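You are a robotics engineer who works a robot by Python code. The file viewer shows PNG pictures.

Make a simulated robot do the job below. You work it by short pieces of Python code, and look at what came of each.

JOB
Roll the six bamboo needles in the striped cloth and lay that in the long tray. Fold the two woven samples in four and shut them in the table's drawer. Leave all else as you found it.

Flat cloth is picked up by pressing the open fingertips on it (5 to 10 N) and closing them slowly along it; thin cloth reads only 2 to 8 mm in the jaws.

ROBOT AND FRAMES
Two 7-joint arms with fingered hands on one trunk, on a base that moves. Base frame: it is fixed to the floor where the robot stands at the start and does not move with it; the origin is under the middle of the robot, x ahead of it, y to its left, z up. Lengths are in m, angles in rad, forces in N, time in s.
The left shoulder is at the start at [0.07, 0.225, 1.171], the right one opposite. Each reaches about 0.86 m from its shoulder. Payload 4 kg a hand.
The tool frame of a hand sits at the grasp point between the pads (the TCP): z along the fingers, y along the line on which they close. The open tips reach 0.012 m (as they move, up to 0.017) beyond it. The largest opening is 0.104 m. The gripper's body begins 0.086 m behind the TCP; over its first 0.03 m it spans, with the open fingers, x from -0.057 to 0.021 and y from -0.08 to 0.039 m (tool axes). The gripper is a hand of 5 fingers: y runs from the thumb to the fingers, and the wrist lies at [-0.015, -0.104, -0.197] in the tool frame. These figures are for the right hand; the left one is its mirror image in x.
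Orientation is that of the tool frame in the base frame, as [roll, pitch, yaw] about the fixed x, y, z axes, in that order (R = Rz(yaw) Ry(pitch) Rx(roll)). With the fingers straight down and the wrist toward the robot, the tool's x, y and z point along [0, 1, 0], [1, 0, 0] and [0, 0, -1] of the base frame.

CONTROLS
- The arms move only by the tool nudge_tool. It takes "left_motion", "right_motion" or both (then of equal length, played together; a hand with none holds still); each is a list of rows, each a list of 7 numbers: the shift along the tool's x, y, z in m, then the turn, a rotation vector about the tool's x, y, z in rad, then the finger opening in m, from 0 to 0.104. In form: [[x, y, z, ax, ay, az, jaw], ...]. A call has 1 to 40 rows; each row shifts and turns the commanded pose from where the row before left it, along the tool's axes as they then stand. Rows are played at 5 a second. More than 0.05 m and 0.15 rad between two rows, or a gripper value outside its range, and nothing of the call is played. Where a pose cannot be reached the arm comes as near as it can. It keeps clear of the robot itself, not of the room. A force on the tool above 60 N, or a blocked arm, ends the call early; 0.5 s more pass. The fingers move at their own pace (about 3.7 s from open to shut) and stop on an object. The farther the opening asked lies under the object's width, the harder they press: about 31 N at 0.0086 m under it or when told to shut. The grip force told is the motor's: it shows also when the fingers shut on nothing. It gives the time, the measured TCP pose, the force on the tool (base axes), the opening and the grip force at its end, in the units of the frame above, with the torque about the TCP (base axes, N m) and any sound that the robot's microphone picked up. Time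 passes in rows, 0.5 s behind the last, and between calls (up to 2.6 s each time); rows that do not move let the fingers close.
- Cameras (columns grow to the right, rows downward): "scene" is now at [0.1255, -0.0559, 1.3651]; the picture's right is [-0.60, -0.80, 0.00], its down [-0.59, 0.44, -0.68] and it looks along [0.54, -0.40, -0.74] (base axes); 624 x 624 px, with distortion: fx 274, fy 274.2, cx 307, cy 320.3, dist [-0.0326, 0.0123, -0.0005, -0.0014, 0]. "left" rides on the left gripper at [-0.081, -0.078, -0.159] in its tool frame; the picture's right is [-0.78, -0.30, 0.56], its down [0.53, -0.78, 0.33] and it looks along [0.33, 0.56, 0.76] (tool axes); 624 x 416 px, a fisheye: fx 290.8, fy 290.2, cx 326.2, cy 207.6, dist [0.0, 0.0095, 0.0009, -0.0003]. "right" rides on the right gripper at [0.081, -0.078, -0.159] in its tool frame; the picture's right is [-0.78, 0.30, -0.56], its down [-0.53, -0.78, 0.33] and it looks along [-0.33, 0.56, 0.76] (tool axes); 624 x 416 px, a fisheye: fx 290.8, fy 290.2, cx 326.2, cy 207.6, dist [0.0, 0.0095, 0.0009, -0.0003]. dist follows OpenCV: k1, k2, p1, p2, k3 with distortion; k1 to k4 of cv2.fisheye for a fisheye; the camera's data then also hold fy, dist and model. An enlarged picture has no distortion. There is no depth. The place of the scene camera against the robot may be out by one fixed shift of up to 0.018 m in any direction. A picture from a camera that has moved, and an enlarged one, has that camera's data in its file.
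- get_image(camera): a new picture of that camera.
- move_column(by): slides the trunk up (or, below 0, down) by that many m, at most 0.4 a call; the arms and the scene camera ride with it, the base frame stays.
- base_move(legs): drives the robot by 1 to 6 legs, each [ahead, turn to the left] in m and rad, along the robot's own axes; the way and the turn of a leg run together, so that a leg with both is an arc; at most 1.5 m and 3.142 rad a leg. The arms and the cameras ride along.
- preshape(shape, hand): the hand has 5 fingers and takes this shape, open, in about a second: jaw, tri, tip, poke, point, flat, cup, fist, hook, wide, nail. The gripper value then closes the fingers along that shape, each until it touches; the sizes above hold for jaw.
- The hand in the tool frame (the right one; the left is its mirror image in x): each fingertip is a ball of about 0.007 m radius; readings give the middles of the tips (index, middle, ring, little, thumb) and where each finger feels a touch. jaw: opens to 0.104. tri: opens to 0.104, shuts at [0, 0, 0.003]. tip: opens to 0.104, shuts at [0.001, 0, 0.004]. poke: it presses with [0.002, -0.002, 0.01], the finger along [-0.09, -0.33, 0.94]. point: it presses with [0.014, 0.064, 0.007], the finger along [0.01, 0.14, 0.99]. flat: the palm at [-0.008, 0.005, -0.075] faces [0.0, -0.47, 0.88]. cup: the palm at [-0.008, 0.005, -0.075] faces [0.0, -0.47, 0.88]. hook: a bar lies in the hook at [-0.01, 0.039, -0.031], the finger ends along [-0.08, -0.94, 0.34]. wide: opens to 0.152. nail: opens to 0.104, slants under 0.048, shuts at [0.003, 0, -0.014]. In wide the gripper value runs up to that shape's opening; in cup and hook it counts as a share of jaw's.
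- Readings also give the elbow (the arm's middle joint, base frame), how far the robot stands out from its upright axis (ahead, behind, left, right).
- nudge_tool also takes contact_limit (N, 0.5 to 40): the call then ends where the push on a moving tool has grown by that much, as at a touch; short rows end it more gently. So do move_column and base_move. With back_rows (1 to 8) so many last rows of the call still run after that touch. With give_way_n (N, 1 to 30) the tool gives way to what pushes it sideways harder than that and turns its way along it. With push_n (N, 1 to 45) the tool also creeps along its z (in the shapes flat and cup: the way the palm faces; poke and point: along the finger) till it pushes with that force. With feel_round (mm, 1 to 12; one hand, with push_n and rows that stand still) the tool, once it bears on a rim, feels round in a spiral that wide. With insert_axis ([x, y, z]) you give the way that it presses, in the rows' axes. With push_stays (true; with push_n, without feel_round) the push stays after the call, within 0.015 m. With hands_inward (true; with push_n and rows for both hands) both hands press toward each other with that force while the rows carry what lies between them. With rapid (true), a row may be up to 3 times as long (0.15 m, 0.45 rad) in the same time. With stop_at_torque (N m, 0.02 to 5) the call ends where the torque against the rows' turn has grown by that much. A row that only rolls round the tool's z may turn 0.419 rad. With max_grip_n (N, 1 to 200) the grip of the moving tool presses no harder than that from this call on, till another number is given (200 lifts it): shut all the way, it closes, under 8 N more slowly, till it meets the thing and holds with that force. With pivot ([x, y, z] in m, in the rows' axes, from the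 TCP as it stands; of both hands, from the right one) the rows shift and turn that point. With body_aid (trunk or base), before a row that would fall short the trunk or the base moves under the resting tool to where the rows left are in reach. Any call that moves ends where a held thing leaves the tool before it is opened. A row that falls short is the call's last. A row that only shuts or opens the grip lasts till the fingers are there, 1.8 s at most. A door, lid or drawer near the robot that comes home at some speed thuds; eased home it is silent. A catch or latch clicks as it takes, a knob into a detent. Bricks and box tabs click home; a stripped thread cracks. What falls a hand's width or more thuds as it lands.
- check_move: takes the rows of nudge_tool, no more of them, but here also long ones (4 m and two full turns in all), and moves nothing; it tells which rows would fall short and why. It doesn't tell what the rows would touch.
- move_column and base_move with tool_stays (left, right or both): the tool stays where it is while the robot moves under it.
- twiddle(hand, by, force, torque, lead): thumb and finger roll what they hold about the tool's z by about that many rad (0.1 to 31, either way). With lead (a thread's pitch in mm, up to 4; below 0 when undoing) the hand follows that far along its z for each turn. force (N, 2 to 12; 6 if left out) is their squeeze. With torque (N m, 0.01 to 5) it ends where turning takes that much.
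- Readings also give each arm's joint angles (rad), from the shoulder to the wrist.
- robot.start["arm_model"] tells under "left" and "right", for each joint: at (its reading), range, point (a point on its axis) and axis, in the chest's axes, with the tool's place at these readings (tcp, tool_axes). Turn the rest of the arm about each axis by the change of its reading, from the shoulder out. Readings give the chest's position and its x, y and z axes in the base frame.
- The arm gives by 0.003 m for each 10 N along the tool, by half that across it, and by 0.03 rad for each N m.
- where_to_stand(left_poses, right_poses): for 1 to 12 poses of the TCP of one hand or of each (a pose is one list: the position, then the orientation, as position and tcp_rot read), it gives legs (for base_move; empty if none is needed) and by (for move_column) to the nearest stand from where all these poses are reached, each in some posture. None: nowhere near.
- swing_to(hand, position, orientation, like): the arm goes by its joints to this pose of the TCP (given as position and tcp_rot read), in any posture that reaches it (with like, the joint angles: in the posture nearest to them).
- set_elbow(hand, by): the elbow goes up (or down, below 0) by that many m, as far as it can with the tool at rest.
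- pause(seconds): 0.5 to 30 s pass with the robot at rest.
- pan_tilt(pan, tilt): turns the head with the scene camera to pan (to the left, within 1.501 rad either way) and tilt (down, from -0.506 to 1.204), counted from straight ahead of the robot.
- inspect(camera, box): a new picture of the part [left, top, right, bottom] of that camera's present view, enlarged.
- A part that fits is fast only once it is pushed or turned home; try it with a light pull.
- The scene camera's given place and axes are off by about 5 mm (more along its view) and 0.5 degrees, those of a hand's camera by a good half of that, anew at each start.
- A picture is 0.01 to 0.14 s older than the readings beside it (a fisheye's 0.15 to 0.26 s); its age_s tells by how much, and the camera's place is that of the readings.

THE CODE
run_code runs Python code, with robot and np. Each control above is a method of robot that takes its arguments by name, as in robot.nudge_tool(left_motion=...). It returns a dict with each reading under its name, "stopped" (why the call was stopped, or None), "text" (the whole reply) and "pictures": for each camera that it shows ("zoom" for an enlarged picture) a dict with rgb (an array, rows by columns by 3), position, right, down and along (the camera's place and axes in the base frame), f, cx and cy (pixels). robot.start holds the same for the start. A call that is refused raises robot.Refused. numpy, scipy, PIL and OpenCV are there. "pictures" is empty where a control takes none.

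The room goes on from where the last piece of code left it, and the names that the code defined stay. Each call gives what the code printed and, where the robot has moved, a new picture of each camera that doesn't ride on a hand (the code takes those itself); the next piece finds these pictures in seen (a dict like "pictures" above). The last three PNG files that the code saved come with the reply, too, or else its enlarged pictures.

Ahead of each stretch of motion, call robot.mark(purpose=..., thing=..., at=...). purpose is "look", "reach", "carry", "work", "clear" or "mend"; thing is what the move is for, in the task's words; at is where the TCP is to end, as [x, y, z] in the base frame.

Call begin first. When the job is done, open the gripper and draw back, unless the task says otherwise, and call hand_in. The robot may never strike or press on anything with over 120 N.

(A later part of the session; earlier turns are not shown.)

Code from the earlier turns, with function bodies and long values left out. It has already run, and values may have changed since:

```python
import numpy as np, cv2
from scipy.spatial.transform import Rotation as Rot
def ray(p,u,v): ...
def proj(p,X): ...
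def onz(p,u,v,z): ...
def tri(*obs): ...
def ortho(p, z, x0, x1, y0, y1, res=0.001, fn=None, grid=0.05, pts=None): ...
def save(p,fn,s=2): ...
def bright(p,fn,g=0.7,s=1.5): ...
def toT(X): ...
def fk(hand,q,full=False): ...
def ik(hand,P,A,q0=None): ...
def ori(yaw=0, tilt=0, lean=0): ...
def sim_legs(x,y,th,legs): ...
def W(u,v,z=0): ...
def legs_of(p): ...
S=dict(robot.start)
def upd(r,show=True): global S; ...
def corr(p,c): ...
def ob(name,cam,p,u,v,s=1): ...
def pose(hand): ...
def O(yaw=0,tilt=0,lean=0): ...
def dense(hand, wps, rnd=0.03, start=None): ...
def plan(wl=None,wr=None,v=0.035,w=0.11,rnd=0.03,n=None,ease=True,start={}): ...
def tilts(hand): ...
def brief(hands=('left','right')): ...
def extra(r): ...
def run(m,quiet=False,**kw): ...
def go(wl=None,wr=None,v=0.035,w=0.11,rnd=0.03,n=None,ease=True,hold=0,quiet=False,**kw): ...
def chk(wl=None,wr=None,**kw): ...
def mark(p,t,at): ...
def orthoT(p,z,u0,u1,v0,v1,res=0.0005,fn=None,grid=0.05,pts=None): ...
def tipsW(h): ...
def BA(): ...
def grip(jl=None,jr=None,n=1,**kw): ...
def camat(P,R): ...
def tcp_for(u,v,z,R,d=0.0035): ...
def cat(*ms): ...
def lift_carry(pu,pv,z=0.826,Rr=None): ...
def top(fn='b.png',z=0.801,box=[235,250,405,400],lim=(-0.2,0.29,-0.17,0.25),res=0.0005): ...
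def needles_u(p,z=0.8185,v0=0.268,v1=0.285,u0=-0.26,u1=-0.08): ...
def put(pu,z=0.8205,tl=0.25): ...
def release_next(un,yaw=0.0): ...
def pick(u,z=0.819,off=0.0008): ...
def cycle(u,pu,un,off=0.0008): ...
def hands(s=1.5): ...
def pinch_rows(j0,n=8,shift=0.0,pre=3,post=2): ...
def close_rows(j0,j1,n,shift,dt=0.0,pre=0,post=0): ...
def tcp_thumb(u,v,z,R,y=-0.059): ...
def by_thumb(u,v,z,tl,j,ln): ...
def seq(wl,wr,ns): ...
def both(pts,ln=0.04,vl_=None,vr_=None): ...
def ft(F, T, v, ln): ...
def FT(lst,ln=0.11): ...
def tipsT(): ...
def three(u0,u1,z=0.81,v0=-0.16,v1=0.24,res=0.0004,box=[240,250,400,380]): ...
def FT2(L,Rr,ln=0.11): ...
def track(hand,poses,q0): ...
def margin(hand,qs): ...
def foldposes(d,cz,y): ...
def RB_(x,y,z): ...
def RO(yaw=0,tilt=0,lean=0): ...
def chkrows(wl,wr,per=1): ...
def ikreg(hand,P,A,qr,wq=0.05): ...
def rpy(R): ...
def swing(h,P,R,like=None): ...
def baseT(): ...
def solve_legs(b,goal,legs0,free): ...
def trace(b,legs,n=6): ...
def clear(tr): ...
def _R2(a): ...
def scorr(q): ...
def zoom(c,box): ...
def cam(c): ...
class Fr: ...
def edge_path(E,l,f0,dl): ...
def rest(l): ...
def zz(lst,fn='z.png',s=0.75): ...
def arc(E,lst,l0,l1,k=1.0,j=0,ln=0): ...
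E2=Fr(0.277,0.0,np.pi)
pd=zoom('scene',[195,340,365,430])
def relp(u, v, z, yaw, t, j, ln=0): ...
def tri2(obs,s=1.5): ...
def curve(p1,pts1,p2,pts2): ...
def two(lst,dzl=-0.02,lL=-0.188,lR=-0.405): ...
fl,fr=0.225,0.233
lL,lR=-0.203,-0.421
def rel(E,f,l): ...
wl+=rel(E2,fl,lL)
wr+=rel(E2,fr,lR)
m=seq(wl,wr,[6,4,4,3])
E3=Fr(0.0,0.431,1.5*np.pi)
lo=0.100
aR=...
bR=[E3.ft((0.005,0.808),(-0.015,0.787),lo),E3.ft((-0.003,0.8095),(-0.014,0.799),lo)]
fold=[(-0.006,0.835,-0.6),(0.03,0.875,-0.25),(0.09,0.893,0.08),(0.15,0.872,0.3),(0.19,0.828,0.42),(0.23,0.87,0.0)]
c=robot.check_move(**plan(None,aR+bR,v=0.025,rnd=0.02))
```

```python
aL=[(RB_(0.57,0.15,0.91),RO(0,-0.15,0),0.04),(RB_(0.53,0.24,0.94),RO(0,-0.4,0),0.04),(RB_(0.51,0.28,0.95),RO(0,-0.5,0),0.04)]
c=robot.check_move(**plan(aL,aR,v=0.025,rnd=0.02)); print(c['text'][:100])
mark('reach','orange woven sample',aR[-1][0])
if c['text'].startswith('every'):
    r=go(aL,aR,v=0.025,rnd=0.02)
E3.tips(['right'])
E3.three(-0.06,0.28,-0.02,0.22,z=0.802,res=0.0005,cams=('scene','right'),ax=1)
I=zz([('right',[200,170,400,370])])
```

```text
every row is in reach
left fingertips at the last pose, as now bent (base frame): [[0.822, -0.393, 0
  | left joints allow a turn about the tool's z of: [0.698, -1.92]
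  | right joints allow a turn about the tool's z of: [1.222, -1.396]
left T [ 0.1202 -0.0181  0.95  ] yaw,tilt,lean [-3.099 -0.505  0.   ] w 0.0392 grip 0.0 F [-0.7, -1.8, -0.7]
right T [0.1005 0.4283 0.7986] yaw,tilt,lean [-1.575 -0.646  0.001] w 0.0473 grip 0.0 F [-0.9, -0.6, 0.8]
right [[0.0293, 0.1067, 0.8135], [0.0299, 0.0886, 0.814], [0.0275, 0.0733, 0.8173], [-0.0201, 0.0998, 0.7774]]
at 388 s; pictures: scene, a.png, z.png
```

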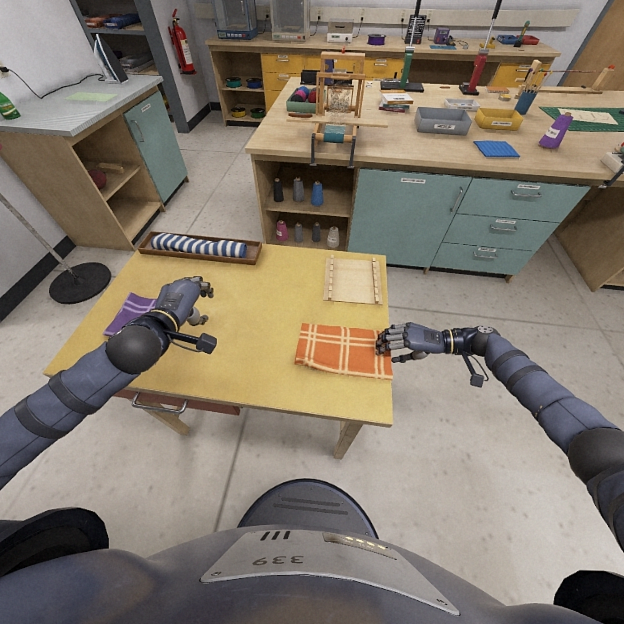

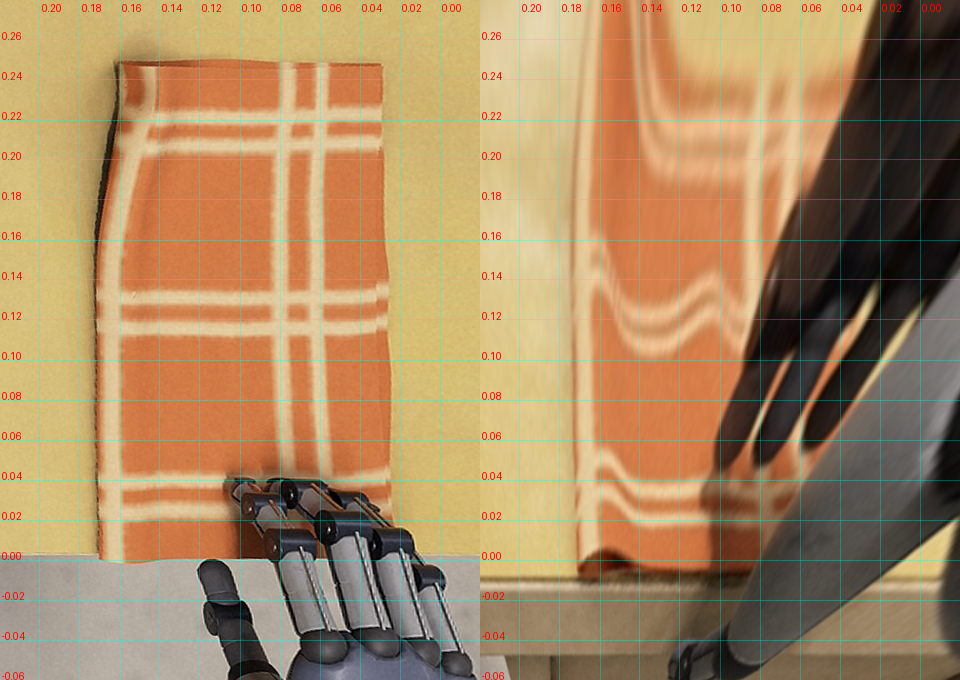

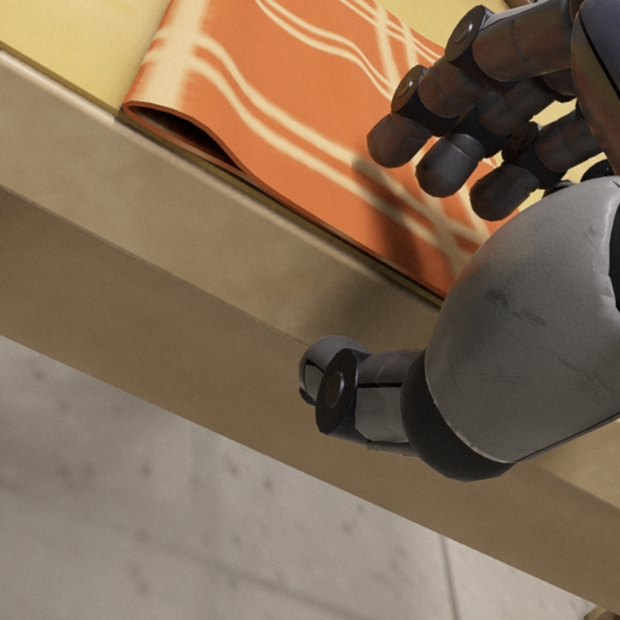

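```python
E3=Fr(0.0,0.433,1.5*np.pi)
zF2=0.8070
wr=[E3.ft((0.032,zF2),(-0.017,0.776),lo),E3.ft((0.018,zF2),(-0.015,0.781),lo),E3.ft((0.005,zF2),(-0.015,0.786),lo)]
mark('work','orange woven sample',E3.P(-0.01,lo,0.805))
r=run(seq(None,wr,[3,4,4]),max_grip_n=20)
E3.tips(['right'])
E3.three(-0.06,0.28,-0.02,0.22,z=0.802,res=0.0005,cams=('scene',),ax=1)
I=zz([('right',[200,170,400,370])])
```

```text
| right joints allow a turn about the tool's z of: [2.094, -0.349]
right T [0.1    0.4405 0.7992] yaw,tilt,lean [-1.575 -0.842 -0.001] w 0.0185 grip 10.2 F [-0.6, -1.2, 1.1]
right [[0.0024, 0.1058, 0.8078], [0.0063, 0.0889, 0.8086], [0.0011, 0.072, 0.8086], [-0.0117, 0.1012, 0.795]]
at 391 s; pictures: scene, a.png, z.png
```

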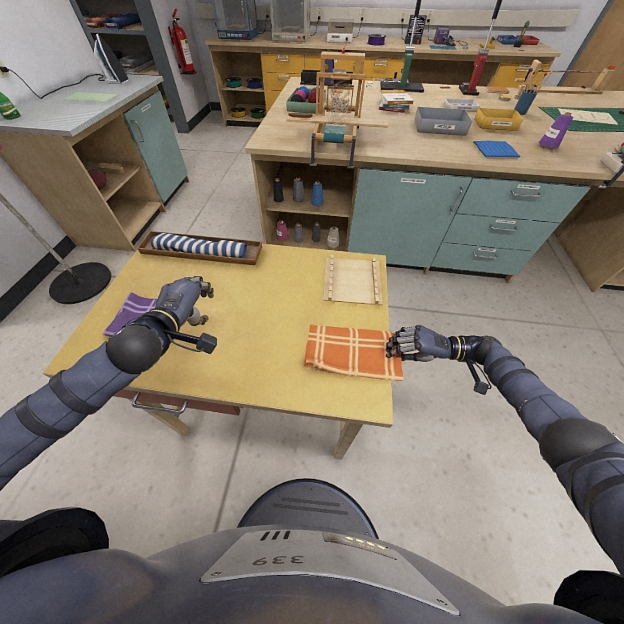

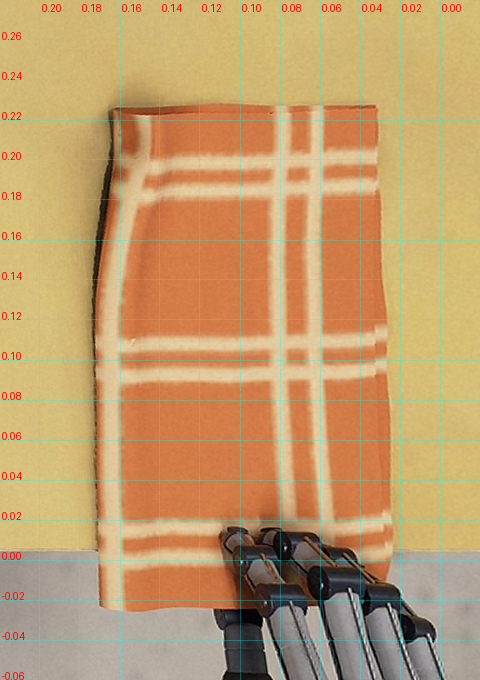

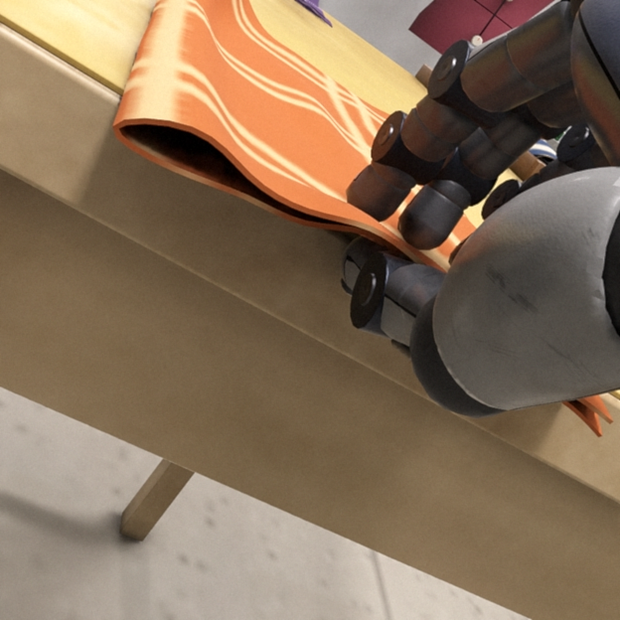

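```python
w=E3.ft((-0.003,0.809),(-0.014,0.7985),lo); w=(w[0],w[1],0.0)
m=seq(None,[w],[3]); m['right_motion']+=[[0,0,0,0,0,0,0.0]]*2
r=run(m,max_grip_n=20)
fold=[(-0.006,0.835,-0.6),(0.03,0.875,-0.25),(0.09,0.893,0.08),(0.148,0.874,0.3),(0.170,0.848,0.38)]
wr=arc(E3,fold,lo,lo)
c=robot.check_move(**plan(None,wr,v=0.015,w=0.08)); print(c['text'][:100])
mark('work','orange woven sample',E3.P(0.19,lo,0.826))
if c['text'].startswith('every'):
    r=go(None,wr,v=0.015,w=0.08,rnd=0.02)
E3.tips(['right'])
E3.three(0.02,0.28,-0.02,0.22,z=0.803,res=0.0005,cams=('scene','right'),ax=1)
I=zz([('right',[160,150,400,390]),('scene',E3.box(0.04,0.26,-0.02,0.2,0.83))])
```

```text
| left_mean force: [-0.37, -1.29, 0.19]
  | right_mean force: [-0.29, -0.46, -0.12]
  | right joints allow a turn about the tool's z of: [2.094, -0.873]
right T [0.0997 0.444  0.8059] yaw,tilt,lean [-1.567 -0.796  0.   ] w 0.0066 grip 17.3 F [-0.2, -0.2, 0.1]
every row is in reach
right fingertips at the last pose, as now bent (base frame): [[0.883, -0.13, 0
  | right joints allow a turn about the tool's z of: [2.618, -1.047]
right T [0.0998 0.2638 0.8467] yaw,tilt,lean [-1.57   0.384  0.   ] w 0.0032 grip 19.9 F [1.0, -0.3, 0.0]
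right [[0.1768, 0.107, 0.8391], [0.1766, 0.0881, 0.8403], [0.1726, 0.0719, 0.8447], [0.1693, 0.1004, 0.847]]
at 398 s; pictures: scene, a.png, z.png
```

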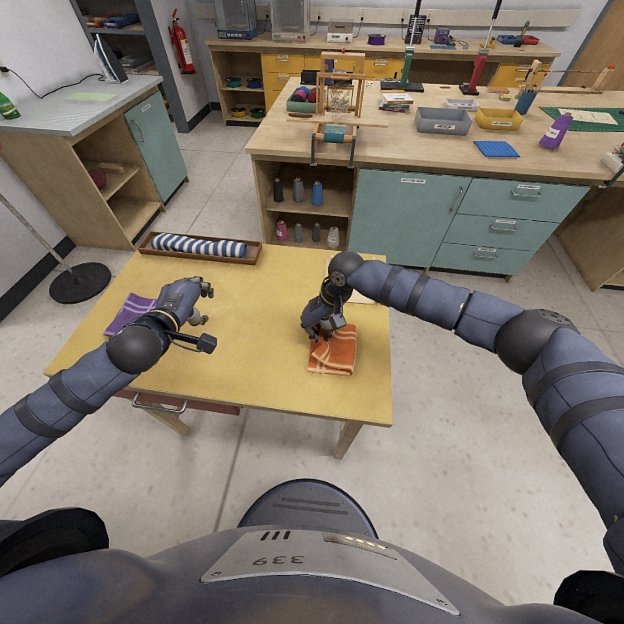

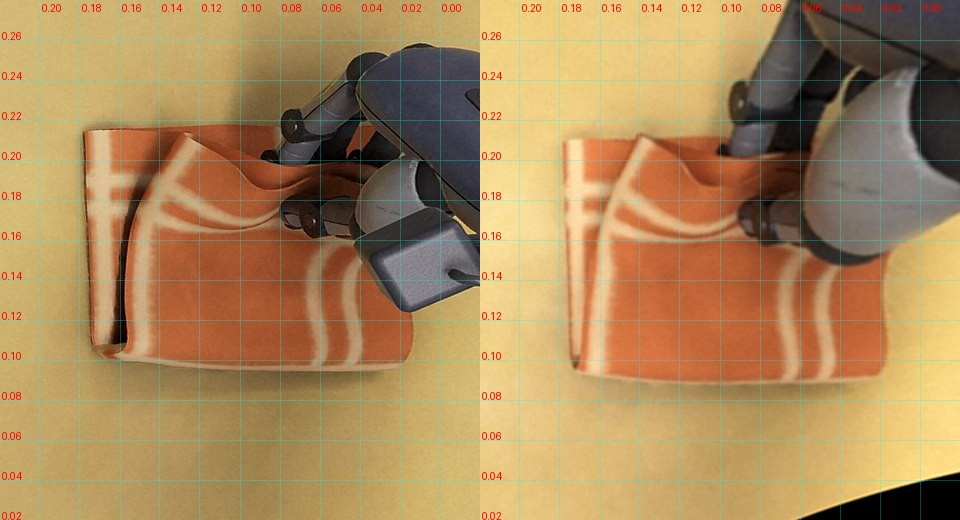

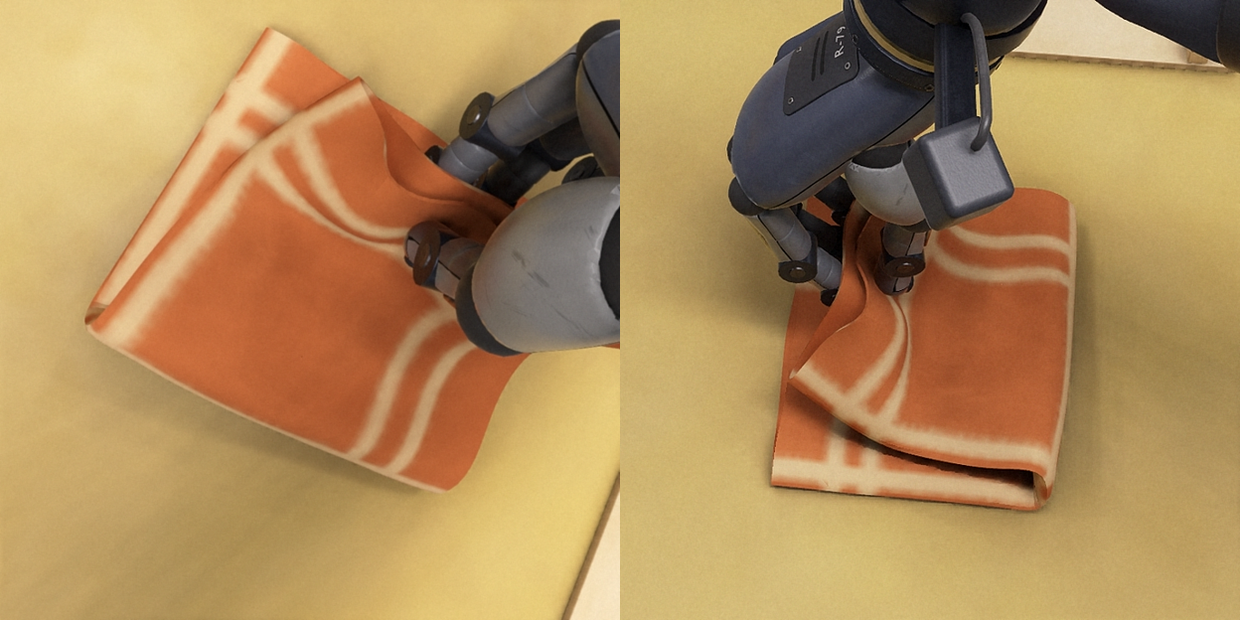

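```python
f=0.185; l=lo+0.004
wr=[E3.pose(f,l,0.826,0.42,0),E3.ft((f+0.024,0.819),(f-0.004,0.827),l),E3.ft((f+0.058,0.821),(f+0.006,0.827),l),E3.ft((f+0.060,0.862),(f+0.002,0.865),l)]
c=robot.check_move(**seq(None,wr,[4,4,5,3])); print(c['text'][:100])
if c['text'].startswith('every'):
    r=run(seq(None,wr[:1],[4]))
    mark('clear','orange woven sample',wr[-1][0])
    r=run(seq(None,wr[1:],[4,5,3]))
E3.three(0.02,0.28,-0.02,0.22,z=0.805,res=0.0005,cams=('scene','right'),ax=1)
I=zz([('right',[100,200,400,416]),('scene',E3.box(0.04,0.26,-0.02,0.2,0.83))])
```

```text
every row is in reach
right fingertips at the last pose, as now bent (base frame): [[0.879, -0.179, 
  | right joints allow a turn about the tool's z of: [2.443, -0.873]
right T [0.1039 0.2473 0.8264] yaw,tilt,lean [-1.569  0.417 -0.003] w 0.0032 grip 19.8 F [0.1, 0.0, -0.5]
  | right joints allow a turn about the tool's z of: [3.142, -1.396]
right T [0.1041 0.2178 0.8673] yaw,tilt,lean [-1.571  0.039  0.005] w 0.0416 grip 0.0 F [-0.3, 0.5, -0.4]
at 402 s; pictures: scene, a.png, z.png
```

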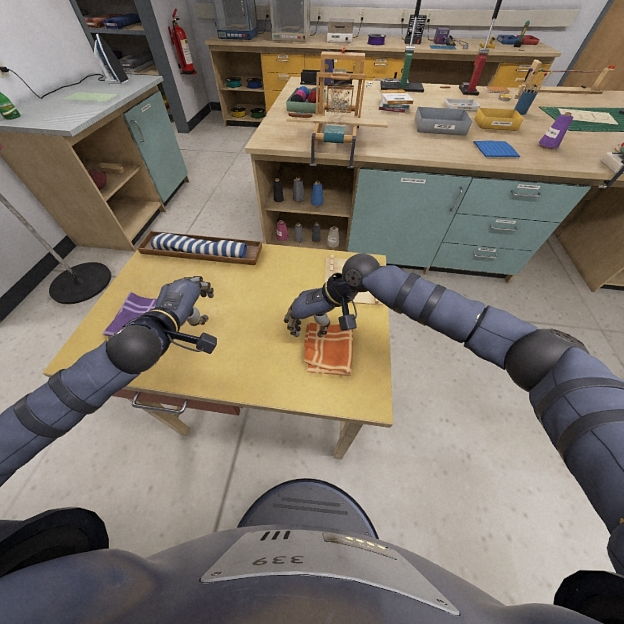

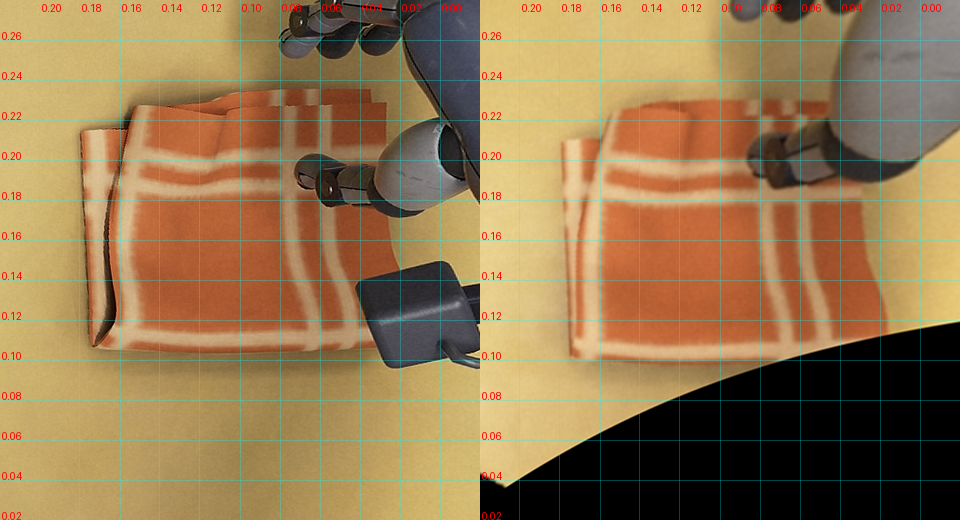

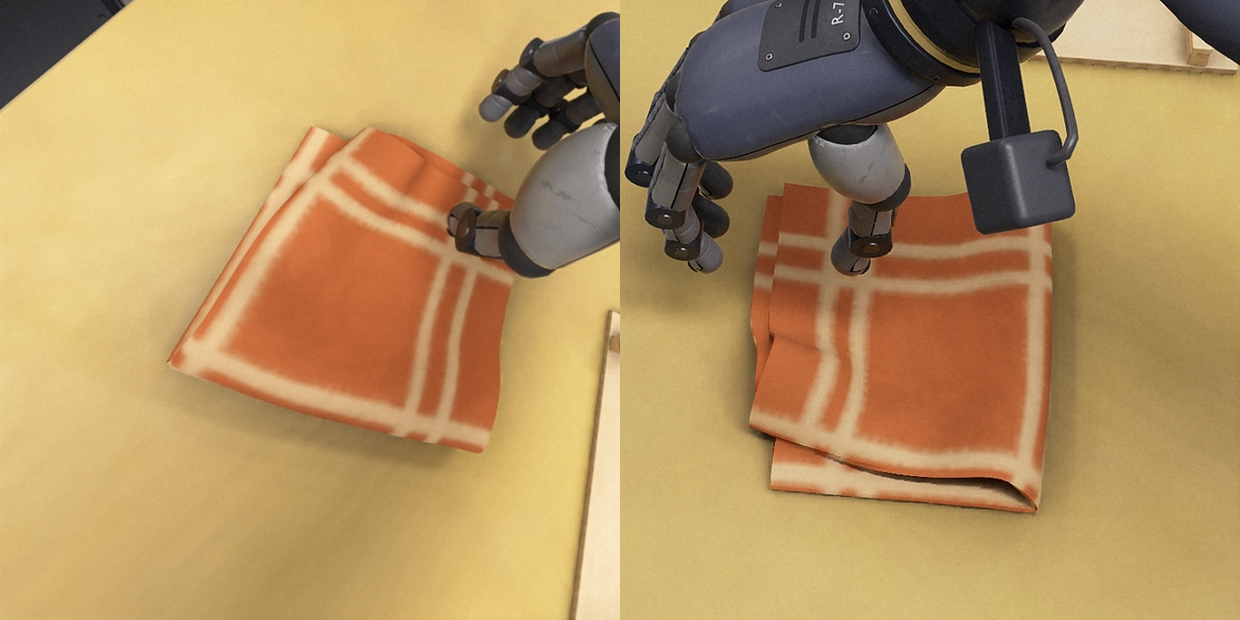

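```python
pd2=zoom('scene',[100,350,250,450]); save(pd2,'z.png',1.5); save(pd,'b.png',1.5); print(pd2['rgb'].shape)
```

```text
(624, 624, 3)
at 402 s; pictures: z.png, b.png
```

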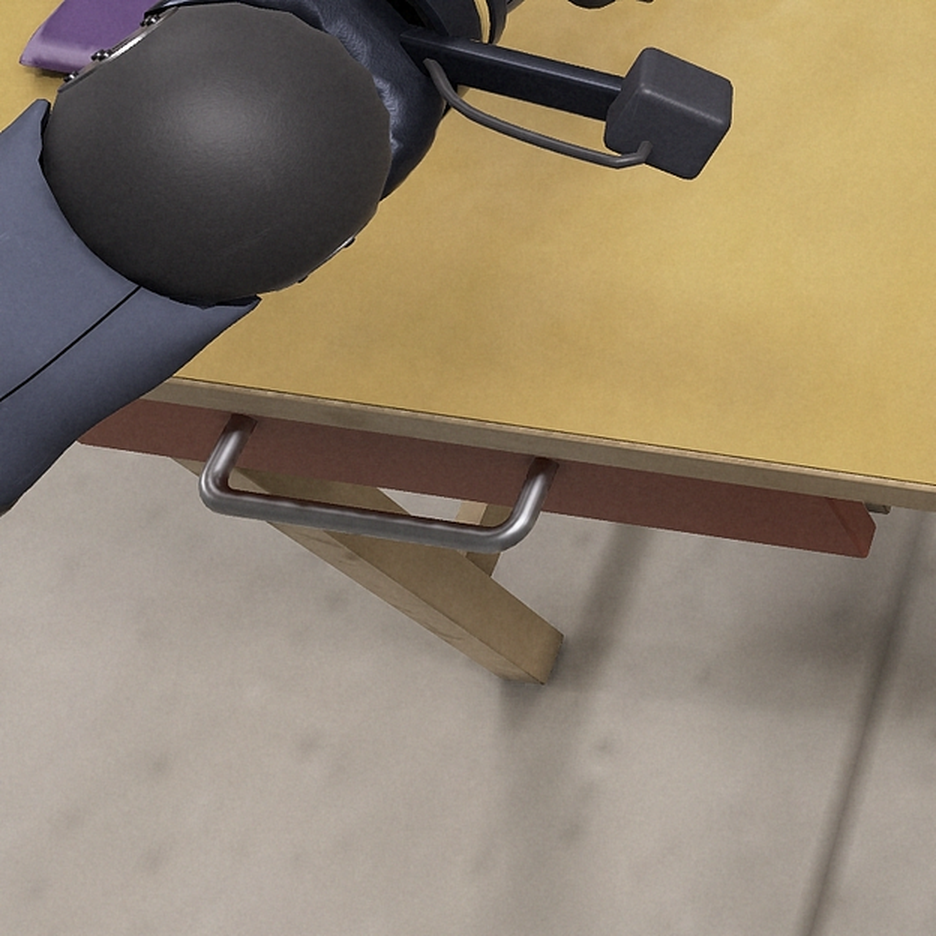

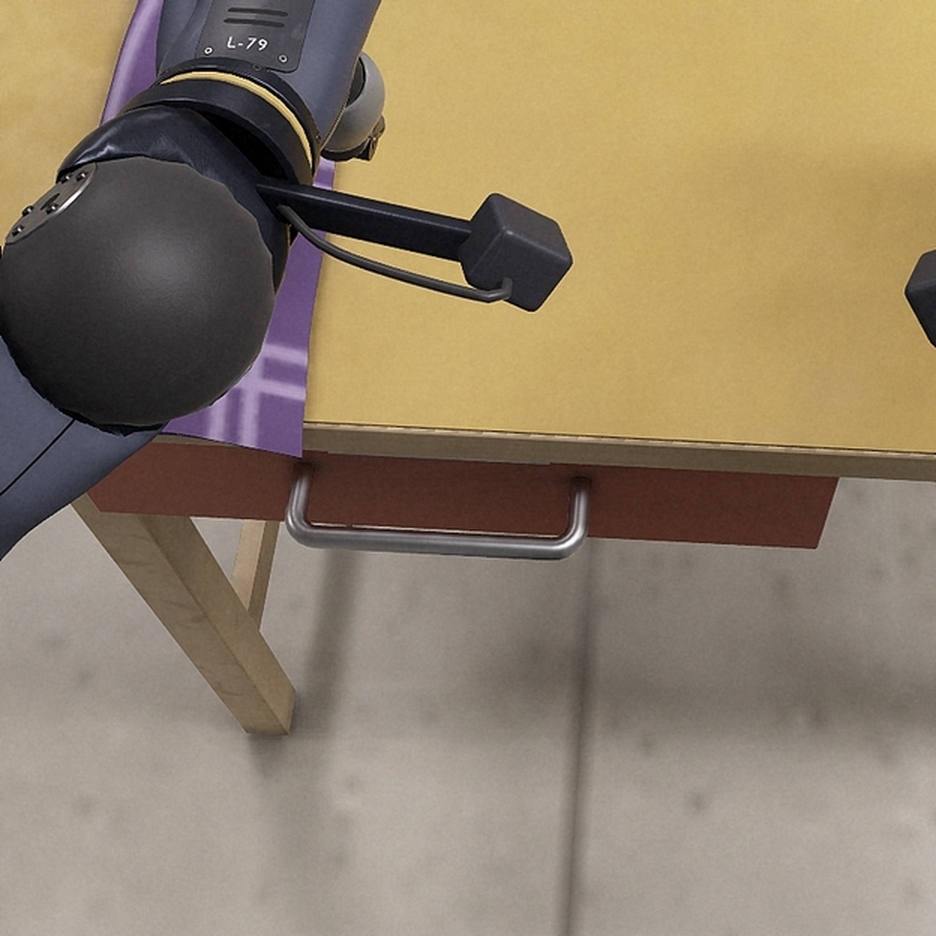

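```python
for n,obs in {'footL':[(pd,306,469),(pd2,243,421)],'footR':[(pd,582,483),(pd2,545,464)],'cornL':[(pd,298,531),(pd2,210,497)],'cornR':[(pd,571,544),(pd2,505,537)],'frontBR':[(pd,817,548),(pd2,866,557)],'frontBL':[(pd,103,511),(pd2,80,446)]}.items():
    X,e=tri2(obs); print(n,toT(X).round(4),e)
```

```text
footL [ 0.267  -0.2336  0.7202] [0.0005, 0.0005]
footR [ 0.2672 -0.094   0.7209] [0.0006, 0.0006]
cornL [ 0.2995 -0.232   0.7189] [0.0004, 0.0004]
cornR [ 0.3    -0.0973  0.7234] [0.0003, 0.0003]
frontBR [0.2652 0.0329 0.6412] [0.0005, 0.0005]
frontBL [ 0.2662 -0.3583  0.6429] [0.0002, 0.0002]
at 402 s; pictures: none, as the robot has not moved
```

```python
goal=np.array([0.82,0.01,np.pi])
def relE(w):
    P,R,j=w; t=toT(P); d=_R2(-goal[2])@(t[:2]-goal[:2]); dy=baseT()[2]-goal[2]
    return (RB_(d[0],d[1],t[2]),Rot.from_euler('z',dy).as_matrix()@R,j)
hl=0.163
HL=[E2.pose(-0.09,hl,0.85,-0.9,0.035),E2.pose(-0.07,hl,0.73,-1.2,0.035),E2.pose(-0.018,hl,0.712,-1.2,0.035),E2.pose(-0.14,hl,0.712,-1.2,0),E2.pose(-0.265,hl,0.712,-1.2,0),E2.pose(-0.29,hl,0.725,-1.2,0.03),E2.pose(-0.27,hl+0.04,0.85,-0.9,0.03),E2.pose(0.12,0.27,0.83,-0.4,0.06),E2.pose(-0.01,0.27,0.80,-0.8,0),E2.pose(-0.08,0.25,0.85,-0.4,0),E2.pose(-0.16,0.25,0.69,-0.2,0)]
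HR=[E2.pose(0.1,-0.27,0.95,-0.4,0.06),E2.pose(0.10,-0.27,0.83,-0.4,0.06),E2.pose(-0.01,-0.27,0.80,-0.8,0),E2.pose(-0.06,0.05,0.92,-0.4,0),E2.pose(-0.16,0.06,0.69,-0.2,0)]
chkrows([relE(w) for w in HL],None)
chkrows(None,[relE(w) for w in HR])
```

```text
every row is in reach
every row is in reach
at 402 s; pictures: scene
```

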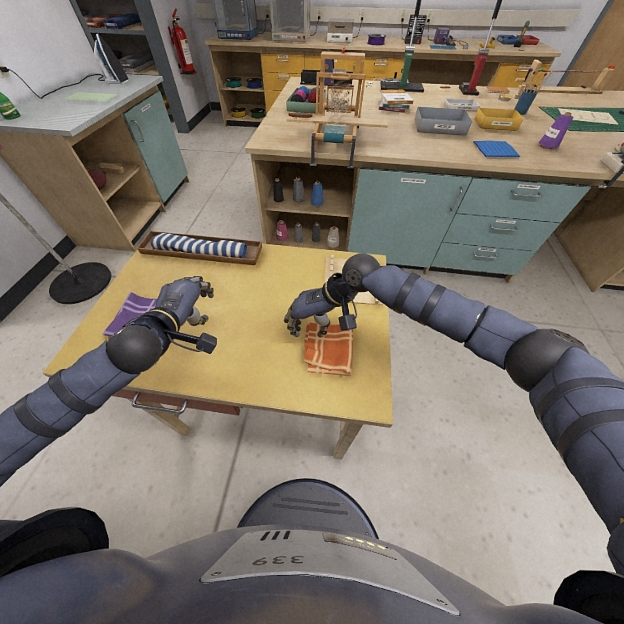

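```python
wr=[(W(0.09,0.30,0.92),O(1.5*np.pi-0.5,-0.15,0),0.05),(RB_(0.57,-0.25,0.94),RO(0,-0.4,0),0.06)]
c=robot.check_move(**plan(None,wr,w=0.13)); print(c['text'][:100])
mark('reach',"table's drawer",W(0.295,-0.163,0.712))
if c['text'].startswith('every'):
    r=go(None,wr,w=0.13,v=0.04)
    print(S['left_elbow'],S['right_elbow'],S['stands out'])
    b=baseT()
    legs=solve_legs(b,goal,[[-0.08,-1.1],[-0.2,0],[-0.08,1.05]],[(0,1),(1,0),(2,1)])
    print(legs); tr=trace(b,legs); print(np.c_[tr,clear(tr)].round(2)[2::3])
    ee=[tr[i,:2]+_R2(tr[i,2])@np.array([0.05,-S['stands out'][3]]) for i in range(len(tr))]; print('max u of right side',max(e[0] for e in ee))
    if min(S['left_elbow'][2],S['right_elbow'][2])>0.93 and max(e[0] for e in ee)<1.29:
        r=upd(robot.base_move(legs=legs)); print(r['stopped'],baseT())
```

```text
every row is in reach
right fingertips at the last pose, as now bent (base frame): [[0.831, 0.128, 0
  | right joints allow a turn about the tool's z of: [1.92, -0.873]
right T [0.0359 0.5082 0.9392] yaw,tilt,lean [-3.096 -0.402  0.008] w 0.0588 grip 0.1 F [-0.2, -0.6, -0.7]
[1.246, -0.664, 1.044] [1.283, 0.308, 1.073] [0.62, 0.27, 0.56, 0.56]
[[-0.08, -1.2313124686440537], [-0.20680617724643033, 0.0], [-0.08, 1.1853049608151491]]
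[[0.65 0.27 2.57 0.38]
 [0.68 0.24 1.96 0.4 ]
 [0.72 0.15 1.96 0.44]
 [0.76 0.05 1.96 0.48]
 [0.78 0.02 2.55 0.5 ]
 [0.82 0.01 3.14 0.54]]
max u of right side 1.2575638196444934
None [0.8164 0.0063 3.1256]
at 413 s; pictures: scene
```

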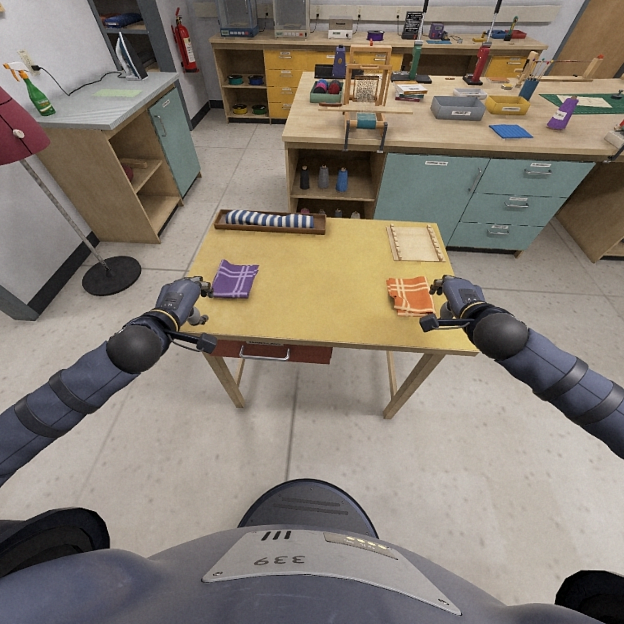

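```python
I=zz([('scene',[375,260,455,340]),('scene',[195,240,275,320])],fn='b.png')
wl=[E2.pose(-0.075,0.21,0.86,-0.85,0.035),E2.pose(-0.075,hl,0.735,-1.2,0.035),E2.pose(-0.058,hl,0.724,-1.2,0.035)]
c=robot.check_move(**plan(wl,None,v=0.03,rnd=0.04)); print(c['text'][:200])
if c['text'].startswith('every'):
    r=go(wl,None,v=0.03,rnd=0.04)
    print(S['left_joint angles'],S['left_elbow'])
    ph=zoom('left',[200,100,520,416]); save(ph,'z.png',1.5)
    pd3=zoom('scene',[215,320,335,400]); save(pd3,'a.png',1.5)
```

```text
every row is in reach
left fingertips at the last pose, as now bent (base frame): [[1.02, -0.575, 0.748], [1.017, -0.592, 0.748], [1.018, -0.609, 0.749], [1.025, -0.625, 0.756], [1.04, -0.585, 0.697]]
  | left joints allow a turn about the tool's z of: [2.618, -0.698]
left T [ 0.335  -0.1626  0.7243] yaw,tilt,lean [ 3.138 -1.2    0.001] w 0.0353 grip 0.1 F [-0.3, -1.9, 0.9]
[0.045, 0.325, -0.913, 0.984, -2.089, -1.239, 2.641] [1.382, -0.793, 0.932]
at 416 s; pictures: scene, b.png, z.png, a.png
```

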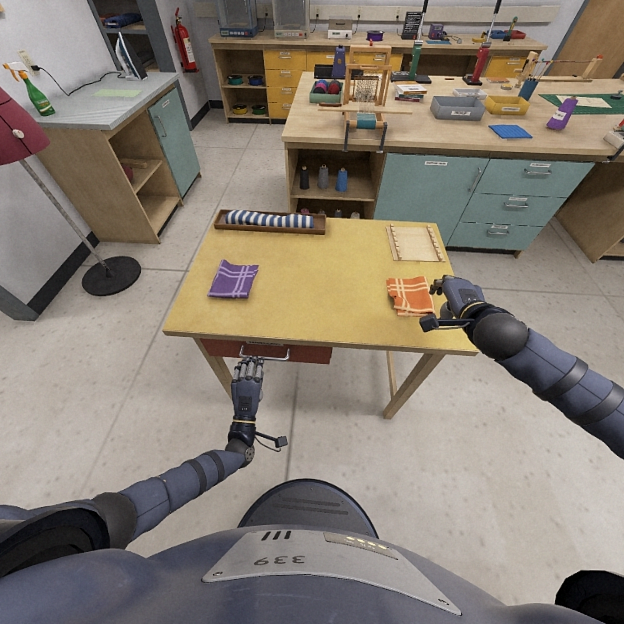

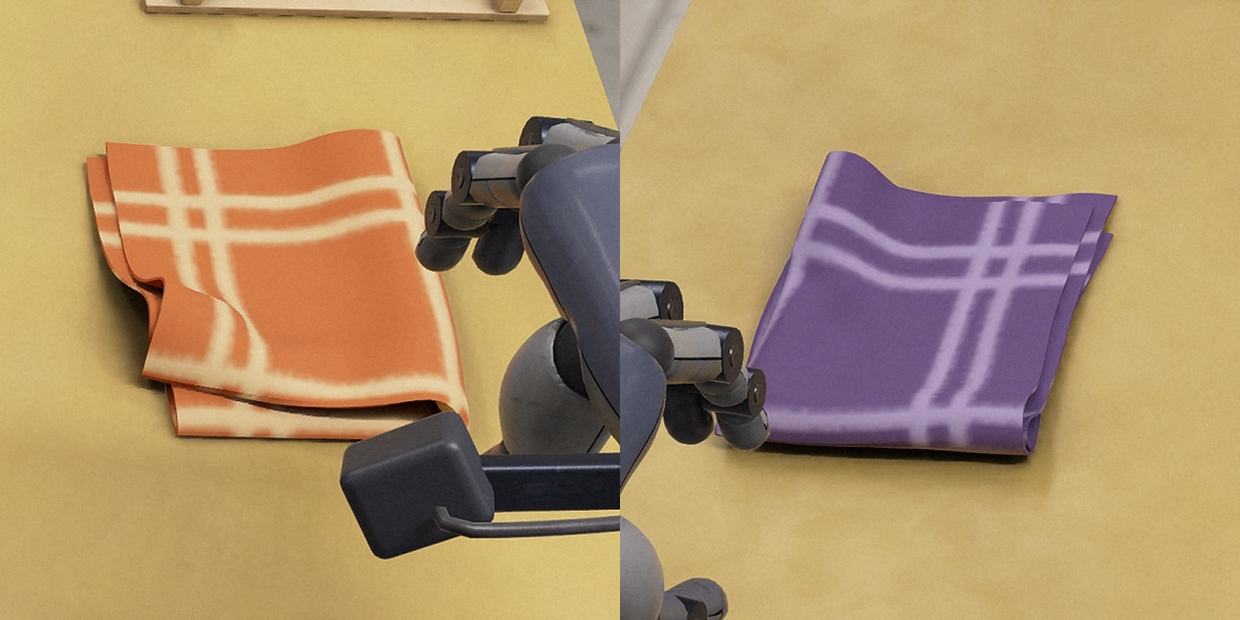

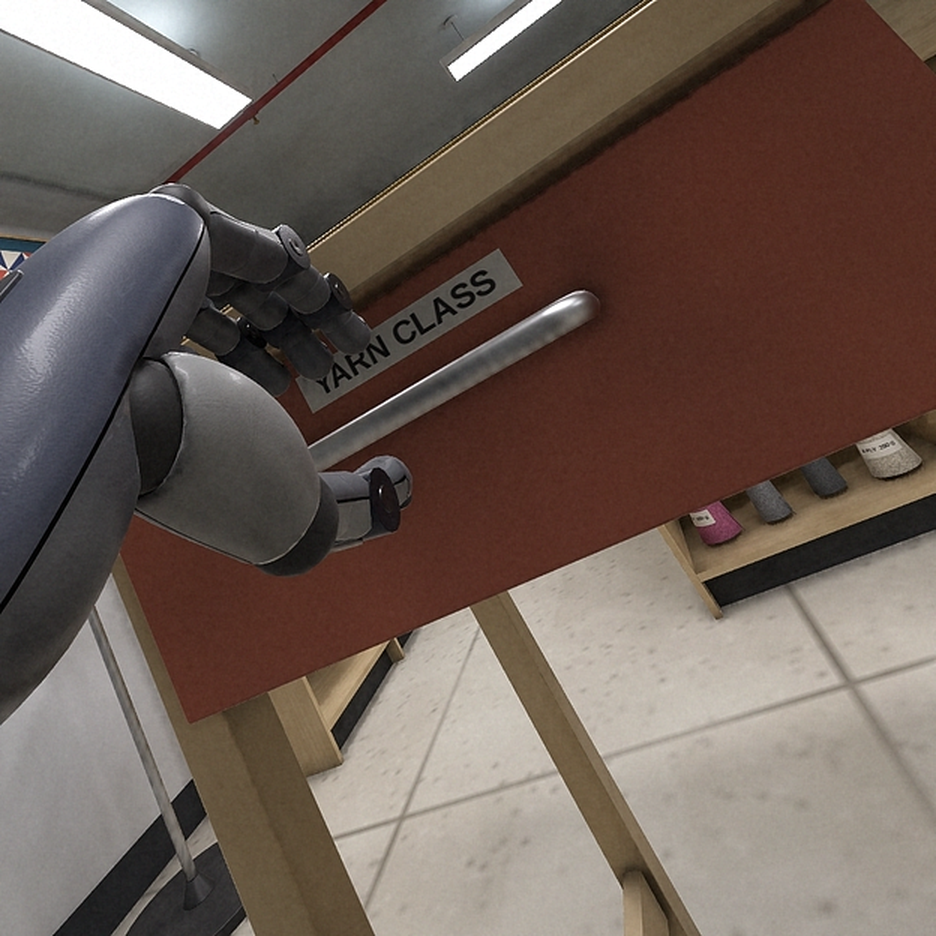

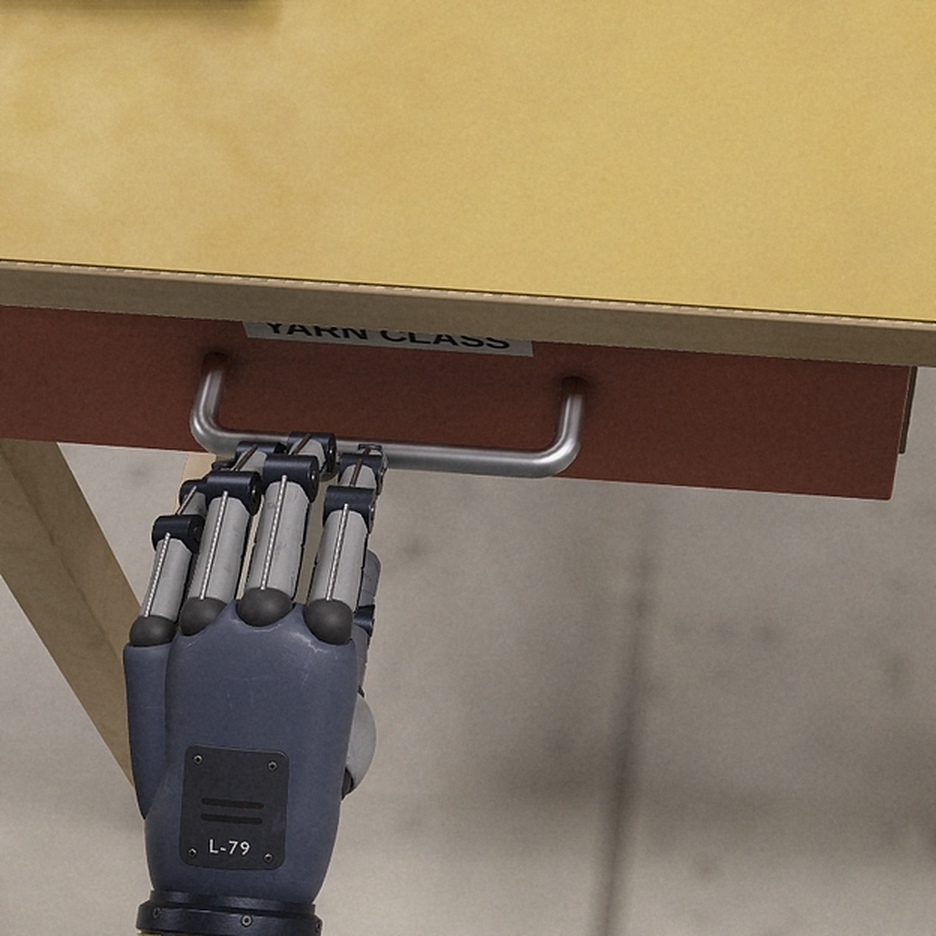

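```python
curve(ph,[(330,450),(400,410),(480,365),(540,332)],pd3,[(230,445),(385,455),(535,463)])
for n,obs in {'BR':[(ph,936,412),(pd3,890,499)]}.items(): print(tri2(obs))
E2.tips(['left'])
```

```text
(330, 450) [ 0.3023 -0.1974  0.7193] [0.0, 0.0] 41
(400, 410) [ 0.3021 -0.1642  0.7192] [0.0001, 0.0001] 97
(480, 365) [ 0.3014 -0.1303  0.719 ] [0.0001, 0.0001] 156
(540, 332) [ 0.3007 -0.1072  0.7186] [0.0001, 0.0001] 196
(array([ 0.9808, -0.4   ,  0.6299]), [0.027, 0.027])
left [[-0.0451, 0.1569, 0.746], [-0.0457, 0.1729, 0.7453], [-0.0488, 0.1911, 0.7486], [-0.0643, 0.1627, 0.699]]
at 416 s; pictures: none, as the robot has not moved
```

```python
hl=0.156
g=E2.pose(-0.0166,hl,0.7157,-1.2,0.035)
mark('reach',"table's drawer",g[0])
m=cat(plan([g],None,v=0.012))
m['left_motion']+=[[0,0,0,0,0,0,0.0]]*6
r=run(m,max_grip_n=30)
E2.tips(['left'])
I=zz([('left',[240,170,420,350])])
wl=[E2.pose(-0.26,hl,0.7157,-1.2,0.0)]
c=robot.check_move(**plan(wl,None,v=0.012)); print(c['text'][:200])
```

```text
| left_mean force: [-3.03, -0.51, 1.01]
  | left_touch: [[-0.0072, 0.0034, -0.0064], [0.0072, 0.0001, -0.0016], [0.0282, 0.002, -0.0061], [0.0424, 0.0036, -0.0121], [-0.0013, -0.006, -0.0077]]
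  | right_mean force: [0.36, -0.07, -0.68]
  | left joints allow a turn about the tool's z of: [2.618, -0.524]
left T [ 0.2919 -0.1566  0.7153] yaw,tilt,lean [-3.138 -1.2    0.008] w 0.0 grip 30.4 F [-3.9, 0.1, 0.6]
left [[-0.0096, 0.1506, 0.7173], [-0.0126, 0.1661, 0.715], [-0.0142, 0.1831, 0.7174], [-0.0157, 0.1557, 0.708]]
every row is in reach
left fingertips at the last pose, as now bent (base frame): [[1.231, -0.607, 0.718], [1.231, -0.624, 0.715], [1.229, -0.641, 0.717], [1.235, -0.657, 0.727], [1.235, -0.613, 0.708
at 420 s; pictures: scene, z.png
```

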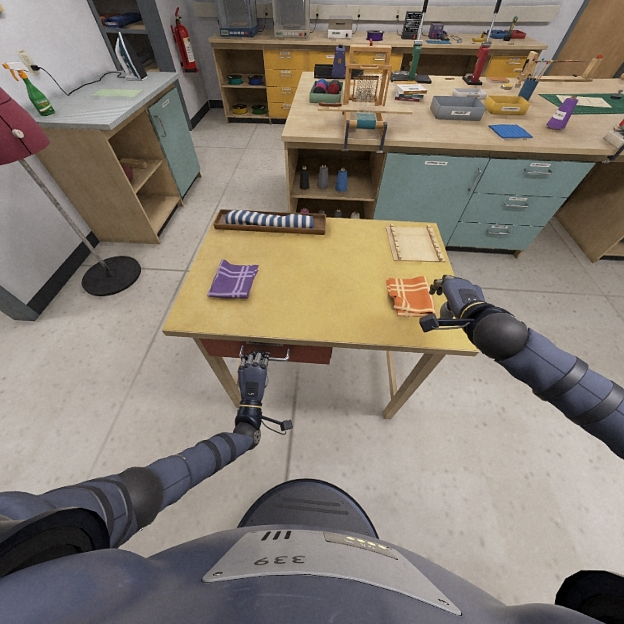

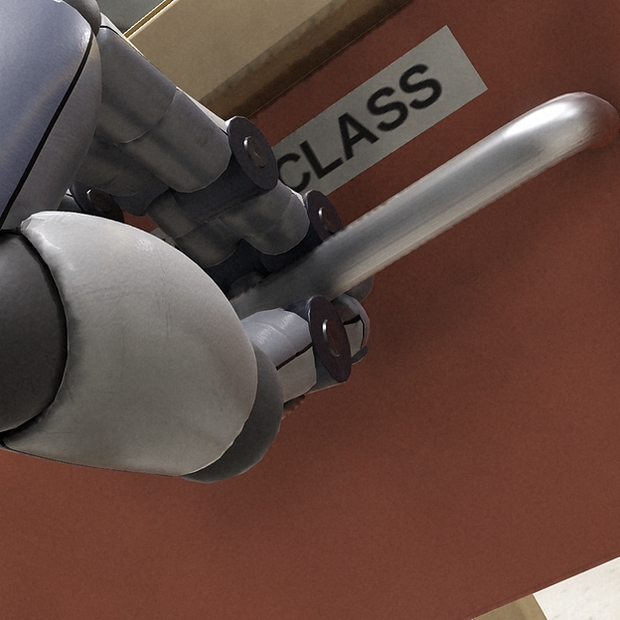

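```python
mark('work',"table's drawer",wl[-1][0])
r=go(wl,None,v=0.010,contact_limit=28)
print(r['stopped']); print(S['left_joint angles'])
pd4=zoom('scene',[150,310,370,500]); save(pd4,'z.png',1.5)
```

```text
| left_touch: [[-0.0068, 0.0034, -0.0107], [0.0089, -0.002, -0.0028], [0.0274, 0.0008, -0.0081], [0.0434, 0.0033, -0.0119], [-0.0011, -0.0066, -0.0083]]
  | left joints allow a turn about the tool's z of: [2.618, -0.698]
left T [ 0.5373 -0.1556  0.7155] yaw,tilt,lean [ 3.139 -1.2    0.007] w 0.0 grip 29.6 F [-4.4, 1.4, 0.7]
None
[-0.314, 0.393, -0.997, 1.141, -2.18, -1.541, 2.553]
at 430 s; pictures: scene, z.png
```

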